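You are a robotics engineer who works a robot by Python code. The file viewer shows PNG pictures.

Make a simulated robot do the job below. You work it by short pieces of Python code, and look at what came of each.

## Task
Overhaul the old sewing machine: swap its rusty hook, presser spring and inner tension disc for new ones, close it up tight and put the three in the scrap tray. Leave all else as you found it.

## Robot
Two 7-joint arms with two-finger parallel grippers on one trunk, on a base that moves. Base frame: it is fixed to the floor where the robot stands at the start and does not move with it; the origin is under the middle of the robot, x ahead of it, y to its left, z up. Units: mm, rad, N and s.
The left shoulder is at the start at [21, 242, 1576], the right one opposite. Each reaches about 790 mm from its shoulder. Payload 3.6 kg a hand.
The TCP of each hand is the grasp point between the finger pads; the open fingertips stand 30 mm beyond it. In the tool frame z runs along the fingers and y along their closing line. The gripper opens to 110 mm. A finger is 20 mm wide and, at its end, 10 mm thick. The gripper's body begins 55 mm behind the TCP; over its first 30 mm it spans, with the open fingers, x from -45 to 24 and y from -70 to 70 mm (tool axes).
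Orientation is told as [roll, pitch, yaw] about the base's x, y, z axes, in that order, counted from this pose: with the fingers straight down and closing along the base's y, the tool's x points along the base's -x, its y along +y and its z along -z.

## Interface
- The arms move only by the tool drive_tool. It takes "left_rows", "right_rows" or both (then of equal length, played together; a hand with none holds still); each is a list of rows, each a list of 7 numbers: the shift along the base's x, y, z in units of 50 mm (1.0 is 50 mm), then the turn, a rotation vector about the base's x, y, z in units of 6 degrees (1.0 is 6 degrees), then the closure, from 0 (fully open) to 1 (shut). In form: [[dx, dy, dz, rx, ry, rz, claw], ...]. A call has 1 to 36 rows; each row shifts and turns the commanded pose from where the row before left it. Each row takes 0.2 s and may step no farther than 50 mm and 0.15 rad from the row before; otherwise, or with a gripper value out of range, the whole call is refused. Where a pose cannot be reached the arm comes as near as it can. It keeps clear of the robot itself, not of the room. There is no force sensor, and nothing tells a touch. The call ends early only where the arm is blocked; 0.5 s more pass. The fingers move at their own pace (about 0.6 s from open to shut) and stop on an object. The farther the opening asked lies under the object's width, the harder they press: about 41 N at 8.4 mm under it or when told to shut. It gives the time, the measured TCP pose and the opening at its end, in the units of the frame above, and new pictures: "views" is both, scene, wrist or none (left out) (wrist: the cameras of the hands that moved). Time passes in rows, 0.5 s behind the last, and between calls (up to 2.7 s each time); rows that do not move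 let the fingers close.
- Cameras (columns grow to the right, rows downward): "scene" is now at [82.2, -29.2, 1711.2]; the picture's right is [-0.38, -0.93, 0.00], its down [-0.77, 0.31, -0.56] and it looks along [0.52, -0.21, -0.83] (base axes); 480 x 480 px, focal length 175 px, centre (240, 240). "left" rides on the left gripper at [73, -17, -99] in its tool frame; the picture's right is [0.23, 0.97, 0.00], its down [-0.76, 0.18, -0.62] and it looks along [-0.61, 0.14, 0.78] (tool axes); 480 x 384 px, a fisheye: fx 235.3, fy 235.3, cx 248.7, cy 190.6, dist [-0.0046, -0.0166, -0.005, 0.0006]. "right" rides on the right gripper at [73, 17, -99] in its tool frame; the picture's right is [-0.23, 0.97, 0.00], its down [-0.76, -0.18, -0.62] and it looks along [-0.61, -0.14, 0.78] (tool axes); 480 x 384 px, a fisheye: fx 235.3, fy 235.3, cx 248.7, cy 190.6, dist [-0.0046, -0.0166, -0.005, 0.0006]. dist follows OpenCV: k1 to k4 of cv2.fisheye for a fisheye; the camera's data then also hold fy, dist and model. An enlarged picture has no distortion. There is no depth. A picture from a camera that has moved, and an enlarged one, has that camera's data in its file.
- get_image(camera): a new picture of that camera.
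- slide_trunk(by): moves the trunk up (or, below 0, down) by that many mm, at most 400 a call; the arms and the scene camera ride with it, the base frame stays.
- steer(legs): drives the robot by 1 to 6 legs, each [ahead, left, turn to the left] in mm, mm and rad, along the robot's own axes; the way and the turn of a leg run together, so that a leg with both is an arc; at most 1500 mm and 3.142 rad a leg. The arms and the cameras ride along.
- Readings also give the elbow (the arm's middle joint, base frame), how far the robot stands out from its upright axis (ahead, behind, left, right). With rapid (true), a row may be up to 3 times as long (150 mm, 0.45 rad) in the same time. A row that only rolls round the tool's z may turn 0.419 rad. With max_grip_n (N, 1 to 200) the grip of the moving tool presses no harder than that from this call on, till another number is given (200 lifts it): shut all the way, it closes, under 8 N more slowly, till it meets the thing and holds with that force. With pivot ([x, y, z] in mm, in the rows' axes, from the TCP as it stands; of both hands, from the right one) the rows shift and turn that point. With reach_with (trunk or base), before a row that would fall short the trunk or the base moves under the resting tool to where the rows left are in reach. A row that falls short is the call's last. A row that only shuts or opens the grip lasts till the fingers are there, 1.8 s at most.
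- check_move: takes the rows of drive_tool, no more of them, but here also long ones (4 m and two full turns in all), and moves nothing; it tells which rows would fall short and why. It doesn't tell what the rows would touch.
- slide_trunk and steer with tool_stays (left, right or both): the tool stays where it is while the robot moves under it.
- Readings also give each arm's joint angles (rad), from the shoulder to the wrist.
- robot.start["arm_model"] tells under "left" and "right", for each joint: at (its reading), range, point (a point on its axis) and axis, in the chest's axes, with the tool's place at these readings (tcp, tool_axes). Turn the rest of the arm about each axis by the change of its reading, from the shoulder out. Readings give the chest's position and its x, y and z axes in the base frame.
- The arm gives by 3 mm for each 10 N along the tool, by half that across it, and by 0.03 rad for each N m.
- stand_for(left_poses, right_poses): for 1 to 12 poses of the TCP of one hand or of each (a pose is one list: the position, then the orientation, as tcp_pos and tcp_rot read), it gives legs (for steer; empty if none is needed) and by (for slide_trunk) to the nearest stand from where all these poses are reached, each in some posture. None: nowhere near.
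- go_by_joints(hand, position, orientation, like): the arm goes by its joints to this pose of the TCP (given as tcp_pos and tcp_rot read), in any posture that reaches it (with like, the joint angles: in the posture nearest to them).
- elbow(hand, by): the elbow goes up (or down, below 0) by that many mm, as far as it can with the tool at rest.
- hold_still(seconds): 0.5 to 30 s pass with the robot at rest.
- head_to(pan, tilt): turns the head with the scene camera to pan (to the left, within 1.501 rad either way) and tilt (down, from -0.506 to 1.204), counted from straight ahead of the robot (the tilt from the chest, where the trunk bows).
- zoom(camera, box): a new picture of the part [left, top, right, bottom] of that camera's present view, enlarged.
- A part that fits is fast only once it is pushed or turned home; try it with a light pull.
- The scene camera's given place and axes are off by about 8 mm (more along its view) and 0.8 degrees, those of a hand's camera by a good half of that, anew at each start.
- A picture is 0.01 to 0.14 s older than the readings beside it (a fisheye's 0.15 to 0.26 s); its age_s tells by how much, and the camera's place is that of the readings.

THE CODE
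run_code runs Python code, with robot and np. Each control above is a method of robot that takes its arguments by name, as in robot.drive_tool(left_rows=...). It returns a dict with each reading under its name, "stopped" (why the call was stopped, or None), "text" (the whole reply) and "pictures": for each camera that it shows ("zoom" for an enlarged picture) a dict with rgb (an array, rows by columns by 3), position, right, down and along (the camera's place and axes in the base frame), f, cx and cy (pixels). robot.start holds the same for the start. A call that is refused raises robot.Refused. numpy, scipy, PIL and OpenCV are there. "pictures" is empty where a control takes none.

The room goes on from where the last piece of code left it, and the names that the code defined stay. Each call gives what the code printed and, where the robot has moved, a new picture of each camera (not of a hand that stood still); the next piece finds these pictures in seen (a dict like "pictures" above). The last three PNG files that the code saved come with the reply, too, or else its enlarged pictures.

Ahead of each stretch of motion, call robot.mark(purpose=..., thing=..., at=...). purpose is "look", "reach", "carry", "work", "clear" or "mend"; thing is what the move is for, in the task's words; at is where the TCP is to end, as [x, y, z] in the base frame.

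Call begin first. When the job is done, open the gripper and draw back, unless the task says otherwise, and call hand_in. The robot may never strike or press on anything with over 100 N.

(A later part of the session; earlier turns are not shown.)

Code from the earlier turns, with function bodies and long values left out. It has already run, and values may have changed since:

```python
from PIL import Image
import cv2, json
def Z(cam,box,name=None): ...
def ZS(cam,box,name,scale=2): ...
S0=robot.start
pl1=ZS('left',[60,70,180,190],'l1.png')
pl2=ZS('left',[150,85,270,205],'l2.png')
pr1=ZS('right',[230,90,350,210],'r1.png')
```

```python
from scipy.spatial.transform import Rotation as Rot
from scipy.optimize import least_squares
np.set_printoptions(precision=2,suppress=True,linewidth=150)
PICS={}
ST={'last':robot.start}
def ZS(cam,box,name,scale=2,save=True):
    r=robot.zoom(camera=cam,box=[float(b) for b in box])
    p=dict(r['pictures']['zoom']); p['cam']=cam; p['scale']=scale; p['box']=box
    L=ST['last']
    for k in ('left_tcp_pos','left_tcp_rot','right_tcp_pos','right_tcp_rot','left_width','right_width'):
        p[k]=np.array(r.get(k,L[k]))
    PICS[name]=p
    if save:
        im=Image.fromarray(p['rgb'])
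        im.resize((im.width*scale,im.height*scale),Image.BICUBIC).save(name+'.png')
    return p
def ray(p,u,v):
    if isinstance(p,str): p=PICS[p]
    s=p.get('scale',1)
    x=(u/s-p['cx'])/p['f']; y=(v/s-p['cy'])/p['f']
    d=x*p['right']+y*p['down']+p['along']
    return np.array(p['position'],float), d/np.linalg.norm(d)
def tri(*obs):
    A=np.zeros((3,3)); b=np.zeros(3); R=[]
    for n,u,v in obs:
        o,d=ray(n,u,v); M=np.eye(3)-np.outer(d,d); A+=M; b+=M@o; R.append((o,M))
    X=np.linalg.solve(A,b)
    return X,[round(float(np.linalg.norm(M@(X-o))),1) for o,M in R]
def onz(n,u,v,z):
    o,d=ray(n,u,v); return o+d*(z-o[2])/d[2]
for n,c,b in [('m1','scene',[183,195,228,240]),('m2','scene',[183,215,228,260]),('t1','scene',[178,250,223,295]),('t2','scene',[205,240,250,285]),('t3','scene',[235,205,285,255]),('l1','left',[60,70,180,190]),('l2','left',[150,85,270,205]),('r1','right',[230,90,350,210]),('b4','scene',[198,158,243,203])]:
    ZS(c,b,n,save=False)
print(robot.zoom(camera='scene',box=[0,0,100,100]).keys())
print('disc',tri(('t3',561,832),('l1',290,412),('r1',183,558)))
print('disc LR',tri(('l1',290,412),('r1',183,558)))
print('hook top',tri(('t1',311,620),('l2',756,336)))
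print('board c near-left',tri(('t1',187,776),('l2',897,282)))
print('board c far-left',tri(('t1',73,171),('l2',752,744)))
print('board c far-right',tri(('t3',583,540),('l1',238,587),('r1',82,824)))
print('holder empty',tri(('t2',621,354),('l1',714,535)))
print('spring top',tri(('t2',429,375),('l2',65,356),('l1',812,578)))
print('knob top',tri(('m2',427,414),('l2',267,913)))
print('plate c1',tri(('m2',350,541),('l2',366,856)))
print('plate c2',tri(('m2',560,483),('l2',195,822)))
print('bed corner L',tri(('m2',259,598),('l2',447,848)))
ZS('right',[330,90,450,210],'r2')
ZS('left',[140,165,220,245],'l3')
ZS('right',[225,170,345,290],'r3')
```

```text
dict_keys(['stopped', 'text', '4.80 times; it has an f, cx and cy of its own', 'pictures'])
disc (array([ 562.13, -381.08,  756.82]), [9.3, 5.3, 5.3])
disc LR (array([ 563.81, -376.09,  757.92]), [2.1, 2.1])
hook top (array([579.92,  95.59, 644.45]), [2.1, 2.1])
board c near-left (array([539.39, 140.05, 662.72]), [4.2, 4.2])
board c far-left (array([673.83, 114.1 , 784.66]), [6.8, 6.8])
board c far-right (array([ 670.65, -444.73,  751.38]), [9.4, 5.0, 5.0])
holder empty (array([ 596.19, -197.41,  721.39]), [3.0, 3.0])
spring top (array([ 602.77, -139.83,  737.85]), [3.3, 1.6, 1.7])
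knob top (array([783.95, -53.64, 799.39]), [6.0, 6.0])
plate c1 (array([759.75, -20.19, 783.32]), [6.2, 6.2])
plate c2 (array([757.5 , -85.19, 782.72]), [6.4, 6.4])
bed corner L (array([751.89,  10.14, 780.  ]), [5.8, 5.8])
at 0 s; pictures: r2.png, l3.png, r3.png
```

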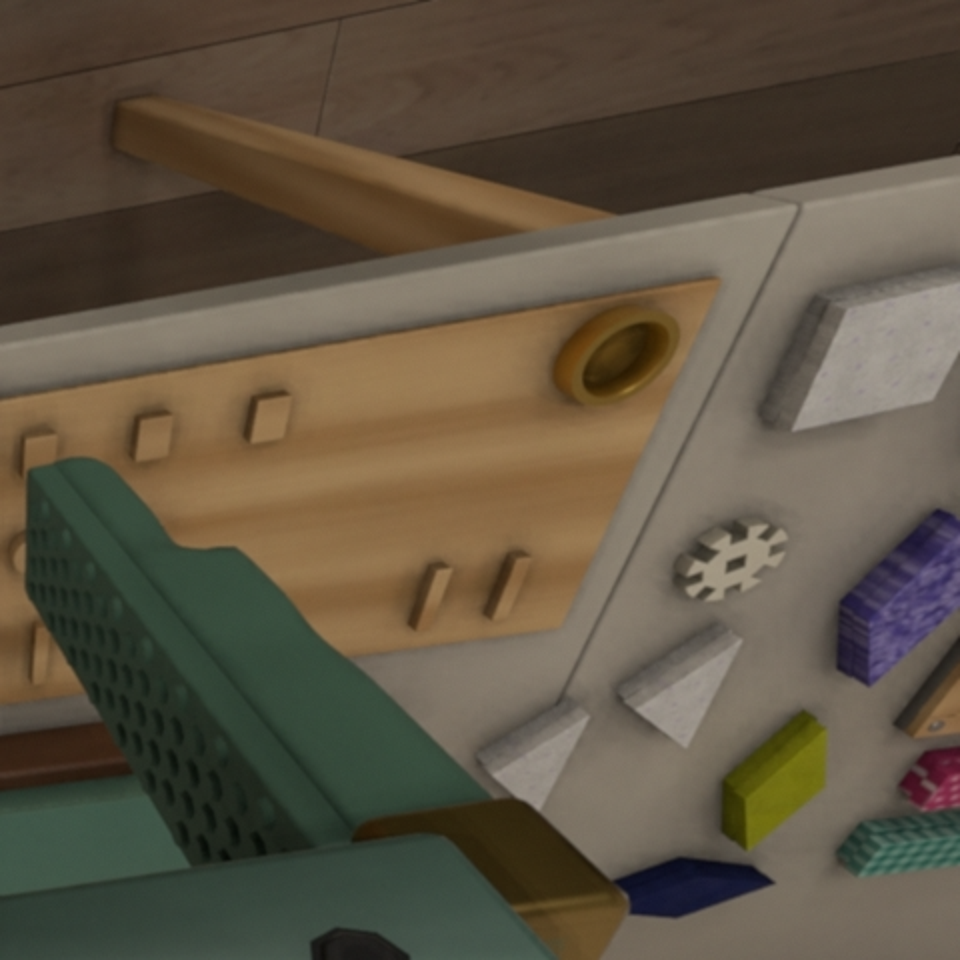

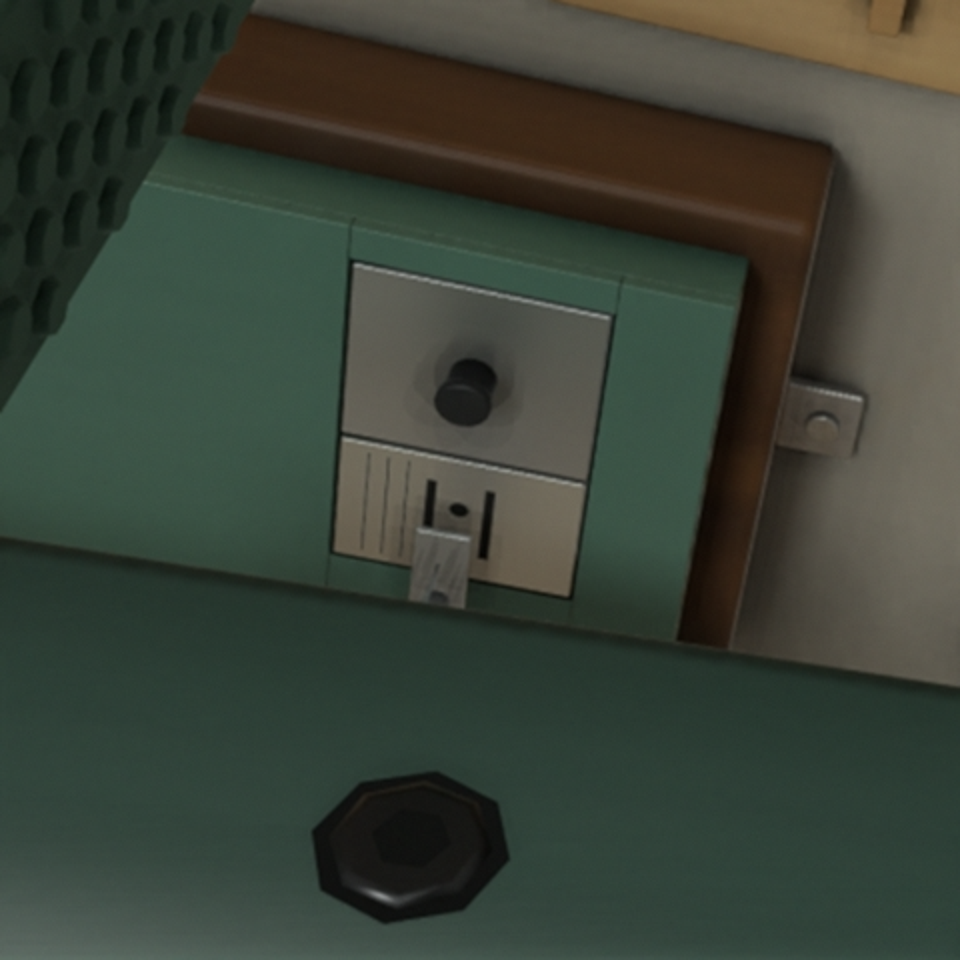

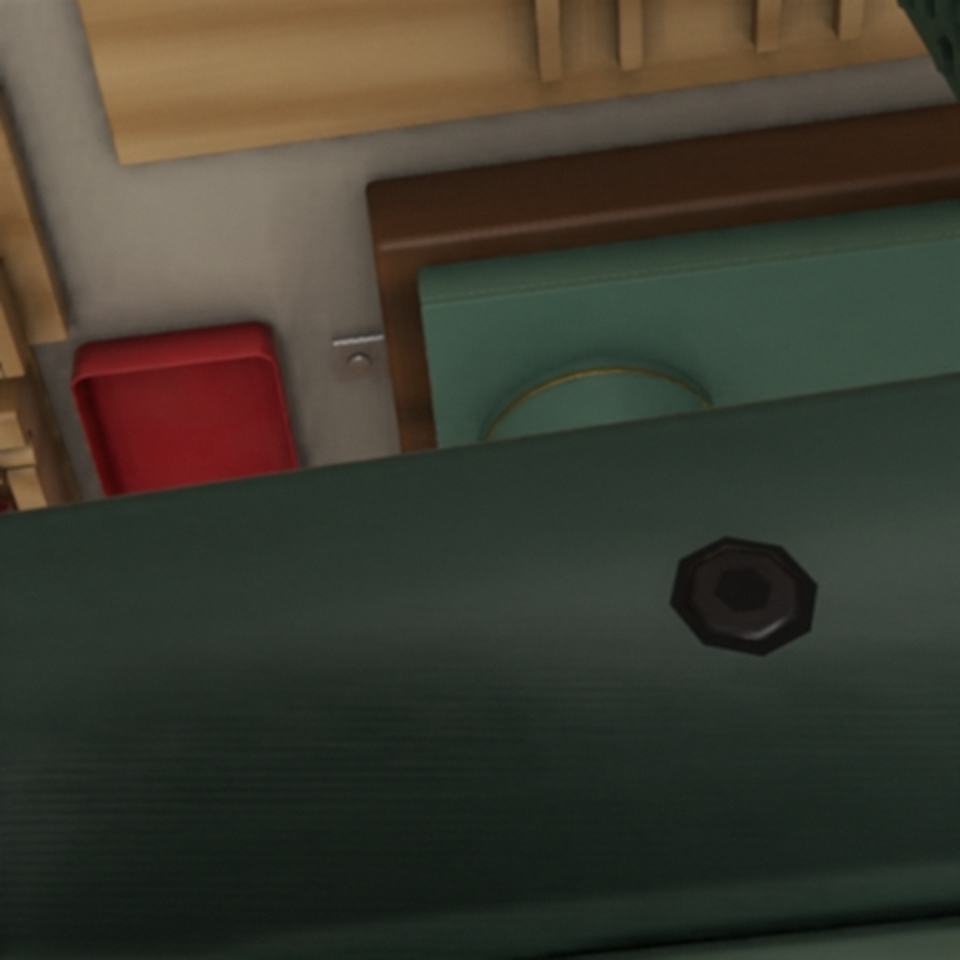

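```python
CAL={'scene':np.zeros(6),'left':np.zeros(6),'right':np.zeros(6)}   # rotvec (rad), shift (mm) in the camera's own axes
def campose(p,cal=None):
    if isinstance(p,str): p=PICS[p]
    c=(cal or CAL)[p['cam']]
    R0=np.array([p['right'],p['down'],p['along']],float).T
    U,_,Vt=np.linalg.svd(R0); R0=U@Vt
    return np.array(p['position'],float)+R0@c[3:], R0@Rot.from_rotvec(c[:3]).as_matrix()
def proj(p,X,cal=None):
    if isinstance(p,str): p=PICS[p]
    o,R=campose(p,cal); q=(np.asarray(X,float)-o)@R; s=p.get('scale',1)
    return np.stack([(q[...,0]/q[...,2]*p['f']+p['cx'])*s,(q[...,1]/q[...,2]*p['f']+p['cy'])*s],-1)
def ray(p,u,v):
    if isinstance(p,str): p=PICS[p]
    s=p.get('scale',1); o,R=campose(p)
    d=R@np.array([(u/s-p['cx'])/p['f'],(v/s-p['cy'])/p['f'],1.0])
    return o,d/np.linalg.norm(d)
OBS={
'disc':[('t3',561,832),('l1',290,412),('r1',183,558)],
'bFR':[('t3',583,540),('l1',238,587),('r1',82,824),('r3',121,164)],
'bNL':[('t1',187,776),('l2',897,282),('r2',719,279)],
'bFL':[('t1',73,171),('l2',752,744),('r2',562,627)],
'hook':[('t1',311,620),('l2',756,336),('r2',625,355)],
'blk1':[('t2',296,645),('l2',277,209),('r2',271,418),('l1',943,487)],
'blk2':[('t2',492,585),('l2',95,159),('r2',154,437),('l1',830,456)],
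'blk3':[('t2',683,522),('l1',712,424)],
'hold':[('t2',621,354),('l1',714,535)],
'sprtop':[('t2',429,375),('l2',65,356),('l1',812,578)],
'knob':[('m2',427,414),('l2',267,913),('l3',463,403)],
'pNL':[('m2',350,541),('l2',366,856),('l3',612,316)],
'pNR':[('m2',560,483),('l2',195,822),('l3',353,263)],
'pFL':[('m2',312,388),('l3',586,482)],
'pFR':[('m2',514,334),('l3',341,434)],
'nFL':[('m2',279,279),('l3',572,598)],
'nFR':[('m2',483,226),('l3',332,552)],
'bedNR':[('t3',268,437),('r3',421,303)],
'rail8':[('t2',851,80),('l1',539,606),('r1',504,693)],
'rail7':[('t2',762,106),('l1',595,619),('r1',586,682)],
'rail6':[('t2',611,151),('l1',687,641),('r1',724,662)],
'rail2':[('t1',243,220),('l2',554,622),('r2',433,597)],
}
PLANES={'board':['bFR','bNL','bFL'],'blk':['blk1','blk2','blk3'],'plate':['pNL','pNR','pFL','pFR','nFL','nFR'],'rail':['rail8','rail7','rail6','rail2']}
def BA(OBS,PLANES,extra=None,verbose=True,sig=1.5):
    names=list(OBS); cams=['scene','left','right']
    X0=np.array([tri(*OBS[n])[0] for n in names])
    def unpack(x):
        return {c:x[6*i:6*i+6]*np.array([.01]*3+[1]*3) for i,c in enumerate(cams)}, dict(zip(names,x[18:].reshape(-1,3)))
    def res(x):
        cal,P=unpack(x); r=[]
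        for c in cams:
            k=1 if c=='scene' else 0.55
            r+=list(cal[c][:3]/(np.radians(0.8)*k/1.5)); r+=list(cal[c][3:]/(8*k/1.5))
        for n in names:
            for pn,u,v in OBS[n]: r+=list((proj(pn,P[n],cal)-[u,v])/sig)
        for pl in PLANES.values():
            z=np.array([P[n][2] for n in pl]); r+=list((z-z.mean())/0.2)
        if extra: r+=list(extra(cal,P))
        return np.array(r)
    x0=np.concatenate([np.concatenate([CAL[c]/np.array([.01]*3+[1]*3) for c in cams]),X0.ravel()])
    s=least_squares(res,x0,loss='soft_l1',f_scale=2.0)
    cal,P=unpack(s.x)
    sd=np.sqrt(np.diag(np.linalg.inv(s.jac.T@s.jac)))
    if verbose:
        for i,c in enumerate(cams): print(c,np.degrees(cal[c][:3]),cal[c][3:],'sd',sd[6*i:6*i+3]*0.573,sd[6*i+3:6*i+6])
        for i,n in enumerate(names): print(n,P[n],sd[18+3*i:21+3*i],[ (pn,round(float(np.linalg.norm(proj(pn,P[n],cal)-[u,v])),1)) for pn,u,v in OBS[n]])
    return cal,P
cal,P=BA(OBS,PLANES); CAL.update(cal)
```

```text
scene [ 0.45 -0.47  0.36] [-1.52  7.8   2.2 ] sd [0.26 0.23 0.21] [3.65 4.37 4.3 ]
left [ 0.26 -0.17  0.18] [ 0.8   0.88 -3.18] sd [0.24 0.21 0.2 ] [2.49 2.44 2.56]
right [ 0.09 -0.01 -0.22] [-0.89  1.23  2.63] sd [0.22 0.23 0.19] [2.67 2.55 2.6 ]
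disc [ 559.38 -376.7   762.51] [4.41 3.71 6.38] [('t3', 0.4), ('l1', 0.6), ('r1', 0.3)]
bFR [ 665.22 -438.71  759.45] [5.48 4.42 6.6 ] [('t3', 0.7), ('l1', 0.9), ('r1', 1.2), ('r3', 0.9)]
bNL [504.13 130.03 759.47] [3.92 3.54 6.59] [('t1', 0.9), ('l2', 0.4), ('r2', 0.8)]
bFL [692.99 121.55 759.51] [5.57 3.71 6.6 ] [('t1', 0.9), ('l2', 0.3), ('r2', 1.7)]
hook [526.07  88.17 774.65] [3.99 3.22 6.29] [('t1', 0.4), ('l2', 0.8), ('r2', 2.2)]
blk1 [523.03 -65.19 768.26] [3.83 2.57 5.96] [('t2', 2.6), ('l2', 1.6), ('r2', 0.8), ('l1', 0.6)]
blk2 [ 520.04 -120.25  768.22] [3.81 2.53 5.96] [('t2', 1.0), ('l2', 1.1), ('r2', 0.5), ('l1', 0.4)]
blk3 [ 517.84 -175.78  768.22] [3.83 2.63 5.97] [('t2', 0.6), ('l1', 1.2)]
hold [ 572.7  -178.8   770.46] [4.45 2.79 6.62] [('t2', 0.1), ('l1', 0.2)]
sprtop [ 575.6  -123.75  790.82] [4.31 2.65 6.19] [('t2', 1.7), ('l2', 1.4), ('l1', 0.8)]
knob [765.03 -47.57 824.54] [6.11 2.97 6.29] [('m2', 0.4), ('l2', 1.1), ('l3', 0.4)]
pNL [738.45 -14.97 813.22] [5.62 2.98 6.12] [('m2', 0.1), ('l2', 0.6), ('l3', 0.4)]
pNR [735.62 -77.27 813.24] [5.6  2.88 6.12] [('m2', 2.5), ('l2', 1.2), ('l3', 1.4)]
pFL [796.32 -18.33 813.21] [6.2  3.09 6.12] [('m2', 1.3), ('l3', 1.2)]
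pFR [793.06 -80.21 813.24] [6.16 2.99 6.12] [('m2', 1.1), ('l3', 1.0)]
nFL [840.37 -19.5  813.21] [6.66 3.18 6.12] [('m2', 1.2), ('l3', 1.2)]
nFR [836.78 -82.82 813.22] [6.62 3.08 6.12] [('m2', 0.2), ('l3', 0.2)]
bedNR [ 711.2  -336.96  812.43] [5.66 3.53 6.12] [('t3', 0.9), ('r3', 1.0)]
rail8 [ 635.54 -276.7   766.67] [4.8  3.12 6.18] [('t2', 0.7), ('l1', 1.0), ('r1', 0.2)]
rail7 [ 637.1  -248.4   766.69] [4.8  2.99 6.18] [('t2', 0.7), ('l1', 0.4), ('r1', 1.0)]
rail6 [ 639.49 -201.02  766.7 ] [4.79 2.82 6.18] [('t2', 0.9), ('l1', 0.3), ('r1', 1.3)]
rail2 [649.78  43.69 766.62] [4.93 3.94 6.18] [('t1', 128.9), ('l2', 14.5), ('r2', 8.4)]
at 0 s; pictures: none, as the robot has not moved
```

```python
del OBS['rail2']; PLANES['rail'].remove('rail2')
def Rtool(rpy):
    return Rot.from_euler('xyz',rpy).as_matrix()@np.diag([-1.,1,-1])
def rpy_of(R):
    return Rot.from_matrix(R@np.diag([-1.,1,-1])).as_euler('xyz')
# head features with a guess for the machine's middle plane
for nm,(n,u,v) in {'cap top':('m1',250,215),'nut1':('m1',557,177),'nut2':('m1',893,94),'flange':('m1',581,427),'tnut':('m1',611,512),'headFL bottom':('m1',300,672),'headFR bottom':('m1',474,622)}.items():
    o,d=ray(n,u,v); print(nm,[ (o+d*(x-o[0])/d[0]).round(0) for x in (770,790,810,830,850)])
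L=[[765,-48,840,0,0,0],[526,88,790,0,0,0],[840,-50,1010,0,0,0],[576,-124,810,0,0,0]]
Rr=[[780,-115,940,0,-1.57,0],[559,-377,790,0,0,0],[790,-430,820,0,0,0]]
for a in [dict(left_poses=L),dict(right_poses=Rr),dict(left_poses=L,right_poses=Rr)]:
    try: print(robot.stand_for(**a)['text'])
    except Exception as e: print(e)
ZS('left',[170,0,330,100],'lbase'); ZS('right',[220,0,400,110],'rbase'); ZS('scene',[120,200,400,400],'room')
```

```text
cap top [array([ 770.,  -52., 1070.]), array([ 790.,  -53., 1051.]), array([ 810.,  -53., 1033.]), array([ 830.,  -54., 1015.]), array([850., -55., 996.])]
nut1 [array([ 770., -126., 1054.]), array([ 790., -129., 1036.]), array([ 810., -132., 1017.]), array([ 830., -134.,  998.]), array([ 850., -137.,  979.])]
nut2 [array([ 770., -213., 1050.]), array([ 790., -219., 1031.]), array([ 810., -224., 1012.]), array([ 830., -229.,  993.]), array([ 850., -235.,  975.])]
flange [array([ 770., -118.,  967.]), array([ 790., -121.,  946.]), array([ 810., -124.,  925.]), array([ 830., -126.,  903.]), array([ 850., -129.,  882.])]
tnut [array([ 770., -121.,  932.]), array([ 790., -124.,  909.]), array([ 810., -127.,  887.]), array([ 830., -129.,  865.]), array([ 850., -132.,  842.])]
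headFL bottom [array([770., -29., 907.]), array([790., -29., 884.]), array([810., -29., 861.]), array([830., -29., 837.]), array([850., -29., 814.])]
headFR bottom [array([770., -78., 905.]), array([790., -79., 882.]), array([810., -81., 859.]), array([830., -82., 836.]), array([850., -84., 813.])]
legs: [[300.0, -150.0, 0.0]]
by: -400.0
legs: [[225.0, -75.0, 0.0]]
by: -500.0
legs: [[225.0, -300.0, 0.0]]
by: -500.0
at 0 s; pictures: scene, lbase.png, rbase.png, room.png
```

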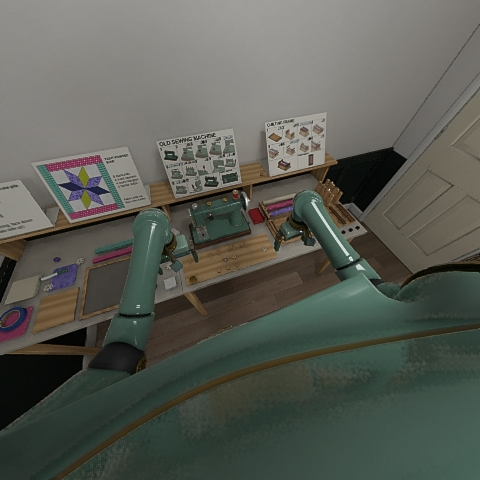

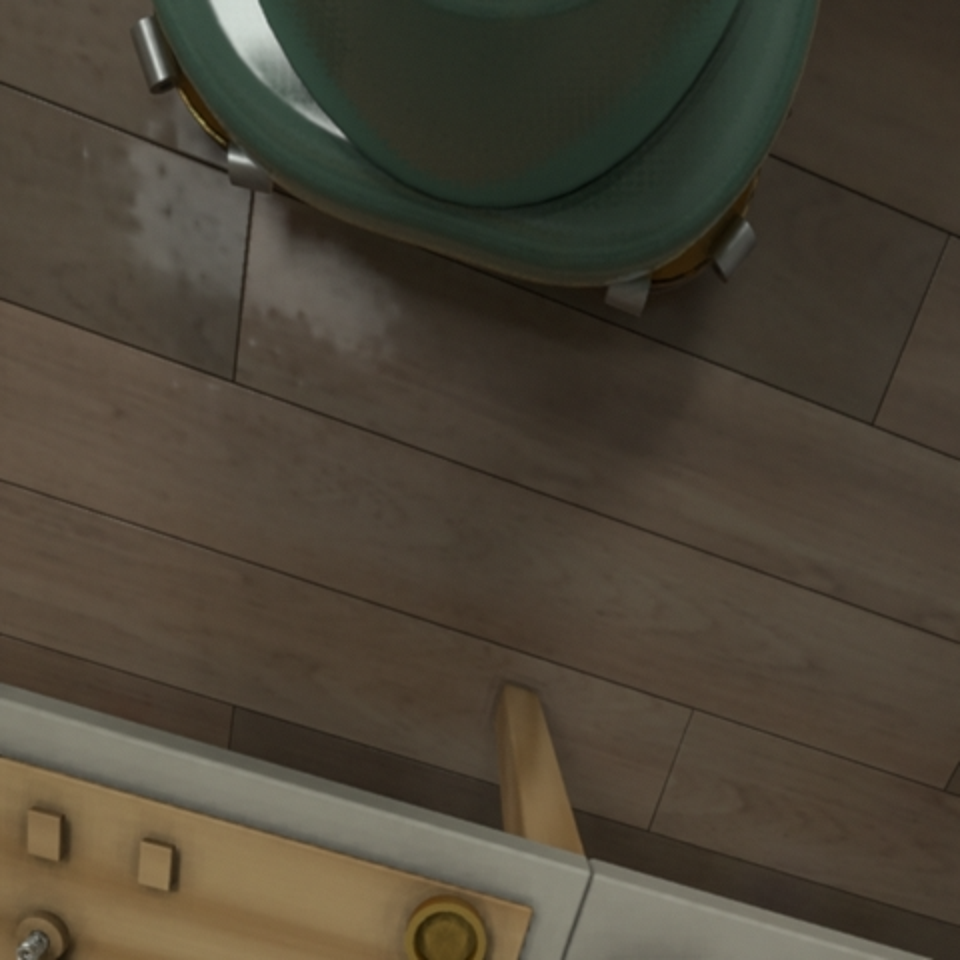

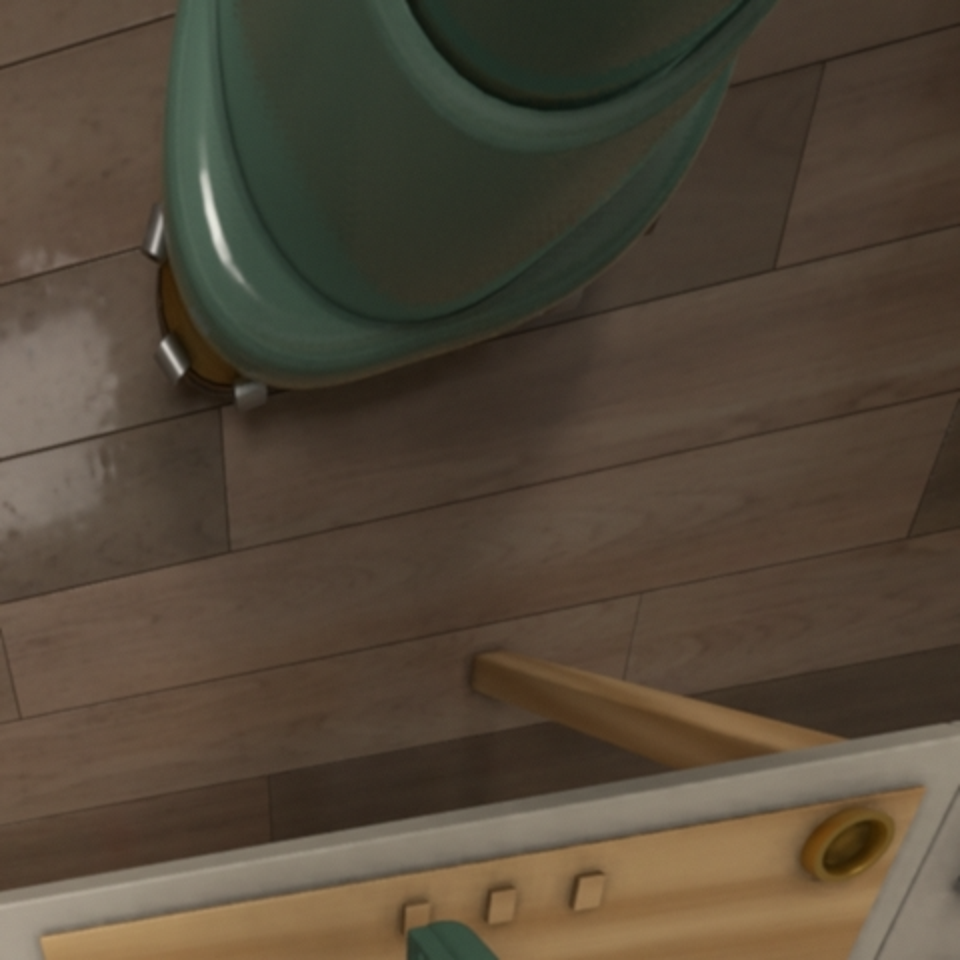

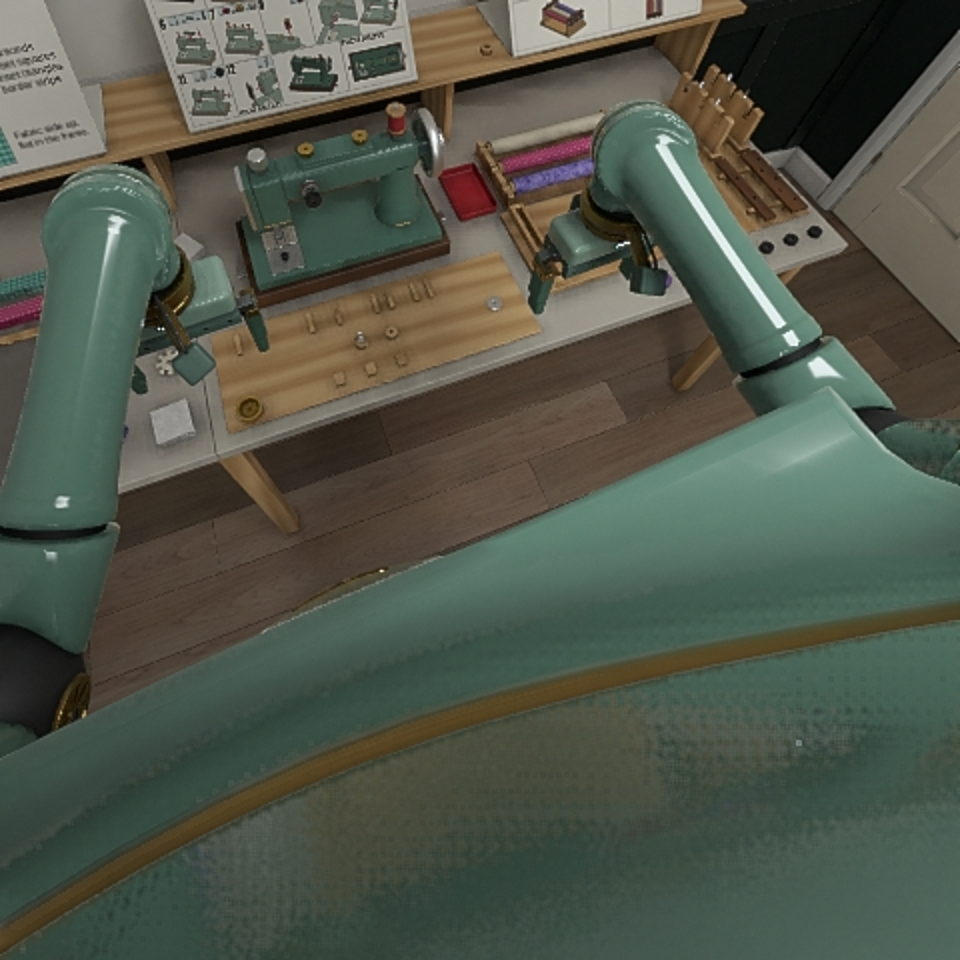

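```python
print('leg foot',tri(('lbase',520,690),('rbase',478,675),('room',292,528)), onz('lbase',520,684,0), onz('rbase',475,655,0))
print('right leg foot',onz('room',680,388,0))
print('base roller FR',tri(('lbase',250,172),('rbase',250,397)),' side roller',tri(('lbase',150,55),('rbase',172,360)))
print('base FL roller',onz('lbase',628,300,40),onz('lbase',735,250,40))
print('table edge',onz('t1',130,935,755),onz('t2',950,660,755),onz('room',846,246,755))
for u,v in [(500,205),(400,180),(600,190),(510,15)]: 
    o,d=ray('lbase',u,v); print((u,v),[(o+d*(z-o[2])/d[2]).round(0) for z in (200,300,400,500)])
for u,v in [(420,322),(540,108),(540,150)]: 
    o,d=ray('rbase',u,v); print((u,v),[(o+d*(z-o[2])/d[2]).round(0) for z in (200,300,400,500)])
AM=robot.start['arm_model']
def fk(h,q,full=False):
    m=AM[h]; R=np.eye(3); t=np.zeros(3); pts=[]; axs=[]
    for i in range(7):
        a=np.array(m['axis'][i],float); a/=np.linalg.norm(a); p=np.array(m['point'][i],float)
        pts.append(R@p+t); axs.append(R@a)
        Ri=Rot.from_rotvec(a*(q[i]-m['at'][i])).as_matrix()
        t=t+R@(p-Ri@p); R=R@Ri
    T=R@np.array(m['tcp'])+t; Rt=R@np.array(m['tool_axes']).T
    return (T,Rt,np.array(pts),np.array(axs)) if full else (T,Rt)
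def ik(h,pos,R,chest,q0=None,yaw=0.0,w=0.02):
    m=AM[h]; rg=np.array(m['range']); q0=np.array(m['at'] if q0 is None else q0,float)
    Rc=Rot.from_euler('z',yaw).as_matrix(); pl=Rc.T@(np.array(pos,float)-chest); Rl=Rc.T@R
    def res(q):
        T,Rt=fk(h,q); return np.concatenate([(T-pl)/5,Rot.from_matrix(Rt@Rl.T).as_rotvec()*40,w*(q-q0)])
    s=least_squares(res,np.clip(q0,rg[:,0]+.05,rg[:,1]-.05),bounds=(rg[:,0]+.04,rg[:,1]-.04))
    T,Rt,pts,_=fk(h,s.x,True)
    return s.x,np.linalg.norm(T-pl),np.linalg.norm(Rot.from_matrix(Rt@Rl.T).as_rotvec()),Rc@pts[3]+chest
for h in ('left','right'):
    T,Rt,pts,ax=fk(h,AM[h]['at'],True); print(h,np.linalg.norm(pts[3]-pts[1]),np.linalg.norm(pts[5]-pts[3]),np.linalg.norm(T-pts[5]))
    print(max(np.linalg.norm((lambda r:r[2][5]-r[2][1])(fk(h,[0,0,0,e,0,0,0],True))) for e in np.linspace(0.035,1,30)))
```

```text
leg foot (array([529.2 , 157.62, -32.72]), [12.0, 9.2, 3.6]) [506.74 155.     0.  ] [505.38 136.7    0.  ]
right leg foot [  462.47 -1042.12     0.  ]
base roller FR (array([ 184.93, -160.21,  109.8 ]), [1.7, 1.7])  side roller (array([ 140.02, -239.24,  118.41]), [2.6, 2.6])
base FL roller [181.67 170.18  40.  ] [129.49 252.93  40.  ]
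table edge [470.22 153.38 755.  ] [ 457.15 -230.32  755.  ] [  415.99 -1072.96   755.  ]
(500, 205) [array([172.,  44., 200.]), array([187.,  45., 300.]), array([201.,  46., 400.]), array([216.,  47., 500.])]
(400, 180) [array([176., -33., 200.]), array([190., -25., 300.]), array([204., -17., 400.]), array([219.,  -8., 500.])]
(600, 190) [array([148., 116., 200.]), array([164., 110., 300.]), array([181., 105., 400.]), array([198., 100., 500.])]
(510, 15) [array([ 80.,  28., 200.]), array([103.,  31., 300.]), array([126.,  33., 400.]), array([149.,  36., 500.])]
(420, 322) [array([177.,  -7., 200.]), array([187., -37., 300.]), array([197., -68., 400.]), array([207., -98., 500.])]
(540, 108) [array([ 71.,  91., 200.]), array([ 91.,  51., 300.]), array([111.,  12., 400.]), array([131., -28., 500.])]
(540, 150) [array([ 94.,  94., 200.]), array([112.,  54., 300.]), array([130.,  14., 400.]), array([148., -26., 500.])]
left 313.33689536982394 289.4511012243692 190.00023684195762
602.7844726693479
right 313.37900376381316 289.4931432694045 190.00010526312875
602.8609092580491
at 0 s; pictures: none, as the robot has not moved
```

```python
LOG=[]
def upd(r,show=True):
    ST['last']=r; LOG.append({k:v for k,v in r.items() if k not in('pictures','text')})
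    if show:
        print('t',r['clock'],'stopped',r['stopped'])
        for h in ('left','right'):
            print(h,np.array(r[h+'_tcp_pos']),np.array(r[h+'_tcp_rot']).round(3).tolist(),'w',r[h+'_width'],'q',np.array(r[h+'_joint angles']),'elb',np.array(r[h+'_elbow']))
    return r
robot.mark(purpose='reach',thing='sewing machine',at=[701,-42,1193])
r=upd(robot.steer(legs=[[295,-116,0.0]]))
print(r['text'])
```

```text
t 3.5 stopped None
left [ 696.5  -40.5 1191.1] [0.001, 0.002, 0.004] w 110.1 q [ 0.38 -0.09 -0.45  1.59  1.15 -2.59  1.54] elb [ 450.8   86.2 1296.7]
right [ 648.8 -455.6 1154.2] [0.0, 0.003, 0.002] w 109.8 q [ 0.07  0.39 -0.01  1.81  1.29 -2.36  0.99] elb [ 365.4 -476.4 1290.3]
clock: 3.5
left_tcp_pos: [696.5, -40.5, 1191.1]
left_tcp_rot: [0.001, 0.002, 0.004]
left_width: 110.1
left_joint angles: [0.379, -0.093, -0.45, 1.59, 1.145, -2.588, 1.541]
left_elbow: [450.8, 86.2, 1296.7]
right_tcp_pos: [648.8, -455.6, 1154.2]
right_tcp_rot: [0.0, 0.003, 0.002]
right_width: 109.8
right_joint angles: [0.075, 0.387, -0.01, 1.806, 1.29, -2.363, 0.986]
right_elbow: [365.4, -476.4, 1290.3]
trunk travel left (down, up): [-689.0, 74.0]
robot x, y, heading: [290.6, -115.2, 0.007]
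stands out: [454.0, 328.0, 299.0, 422.0]
chest position: [291.4, -115.7, 1575.9]
chest axes: [[1.0, 0.0045, -0.0026], [-0.0045, 1.0, 0.0004], [0.0026, -0.0004, 1.0]]
head pan, tilt: [-0.387, 0.979]
at 4 s; pictures: scene, right, left
```

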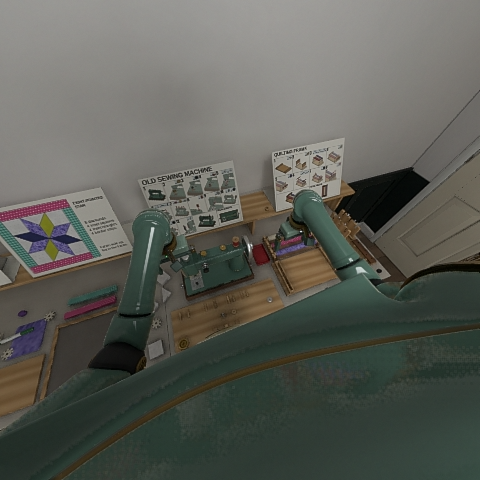

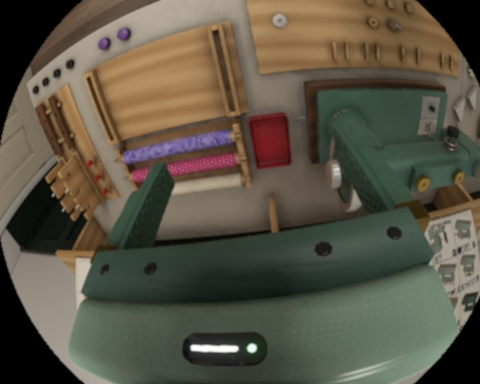

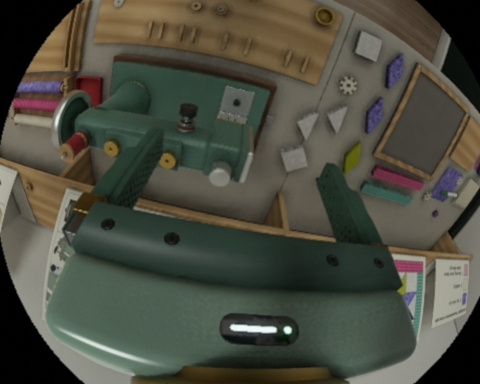

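```python
ZS('left',[165,75,275,185],'l4'); ZS('left',[140,0,260,100],'l5'); ZS('right',[395,85,480,195],'r4')
for k,v in r['pictures'].items(): print(k,{a:b for a,b in v.items() if a!='rgb'})
```

```text
scene {'position': array([ 374.3, -144.3, 1711.1]), 'right': array([-0.37, -0.93,  0.  ]), 'down': array([-0.77,  0.31, -0.56]), 'along': array([ 0.52, -0.21, -0.83]), 'f': 175.2, 'cx': 240.0, 'cy': 240.0, 'age_s': 0.098}
at 4 s; pictures: l4.png, l5.png, r4.png
```

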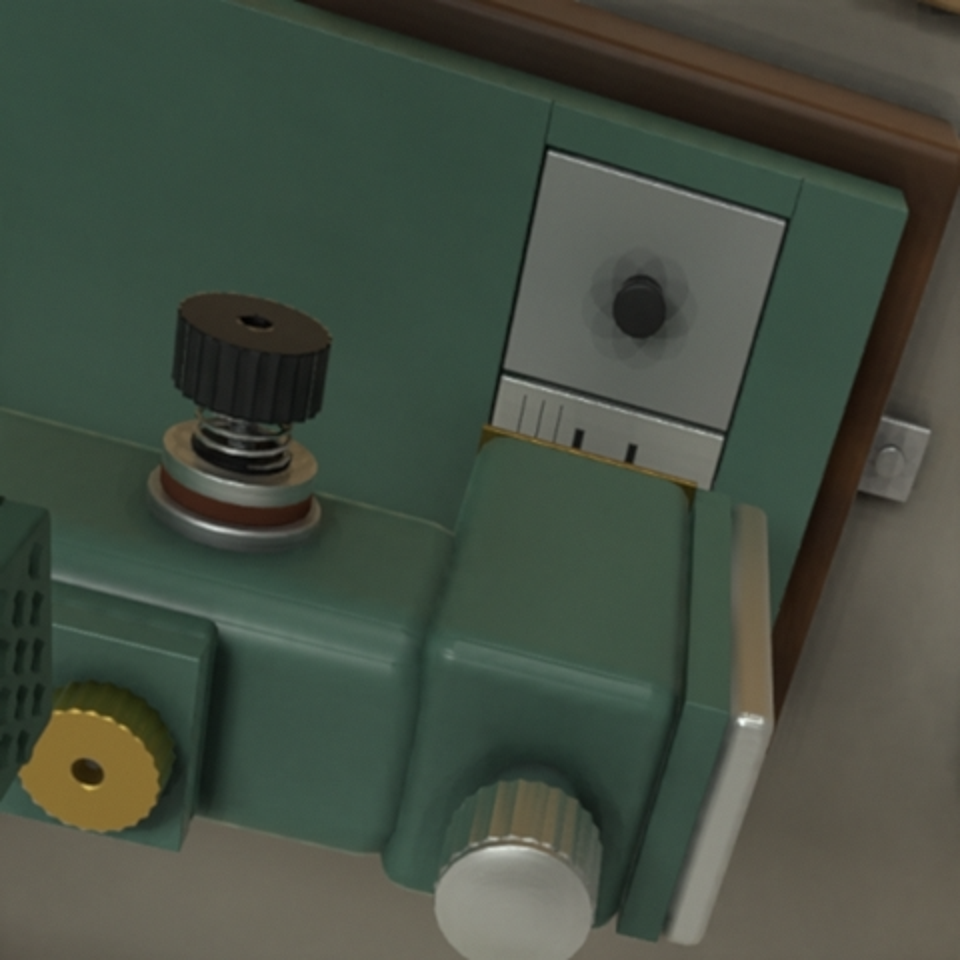

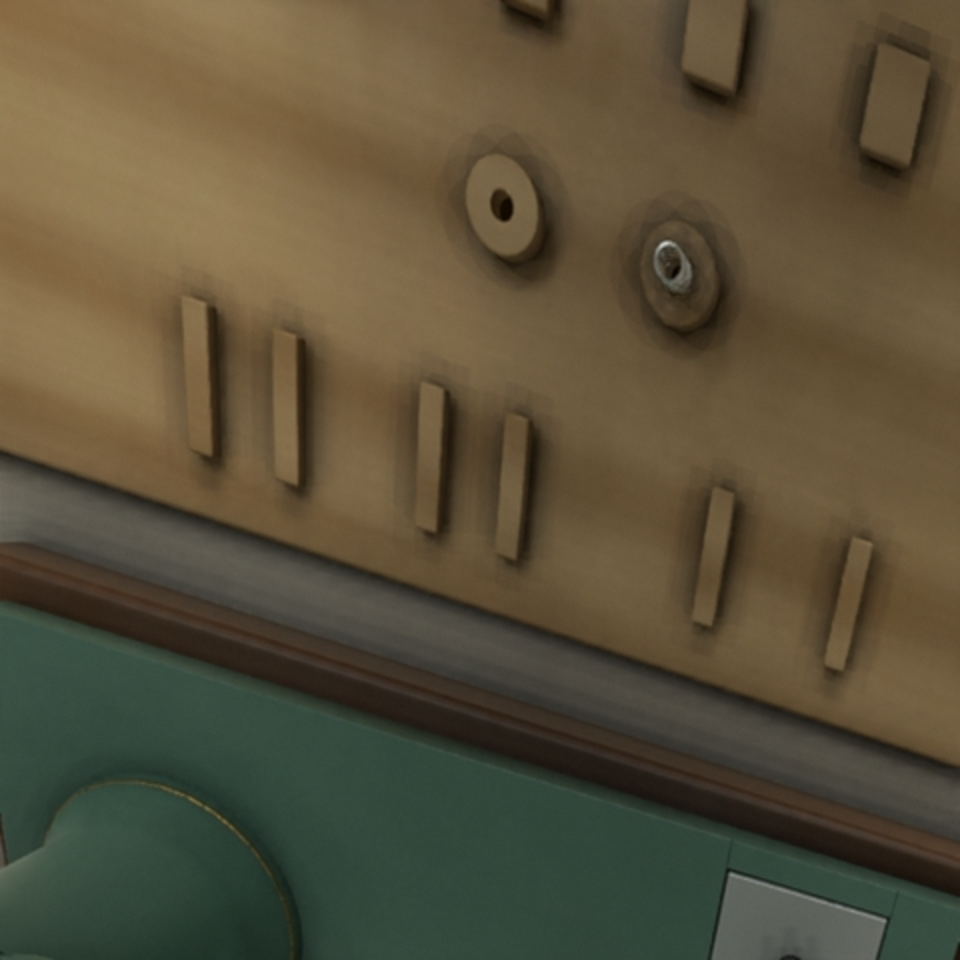

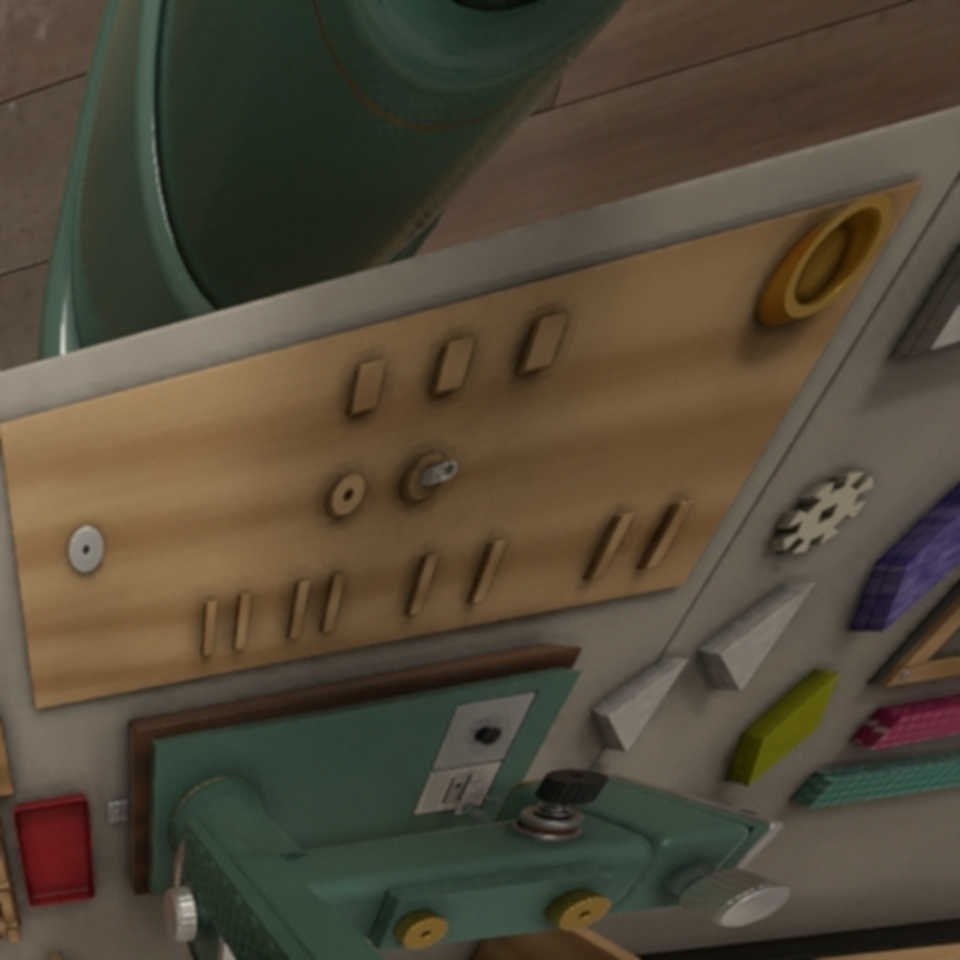

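```python
ZS('scene',[178,243,233,298],'s4'); ZS('scene',[168,300,228,360],'s5'); ZS('right',[250,0,410,110],'r5')
```

```text
at 4 s; pictures: s4.png, s5.png, r5.png
```

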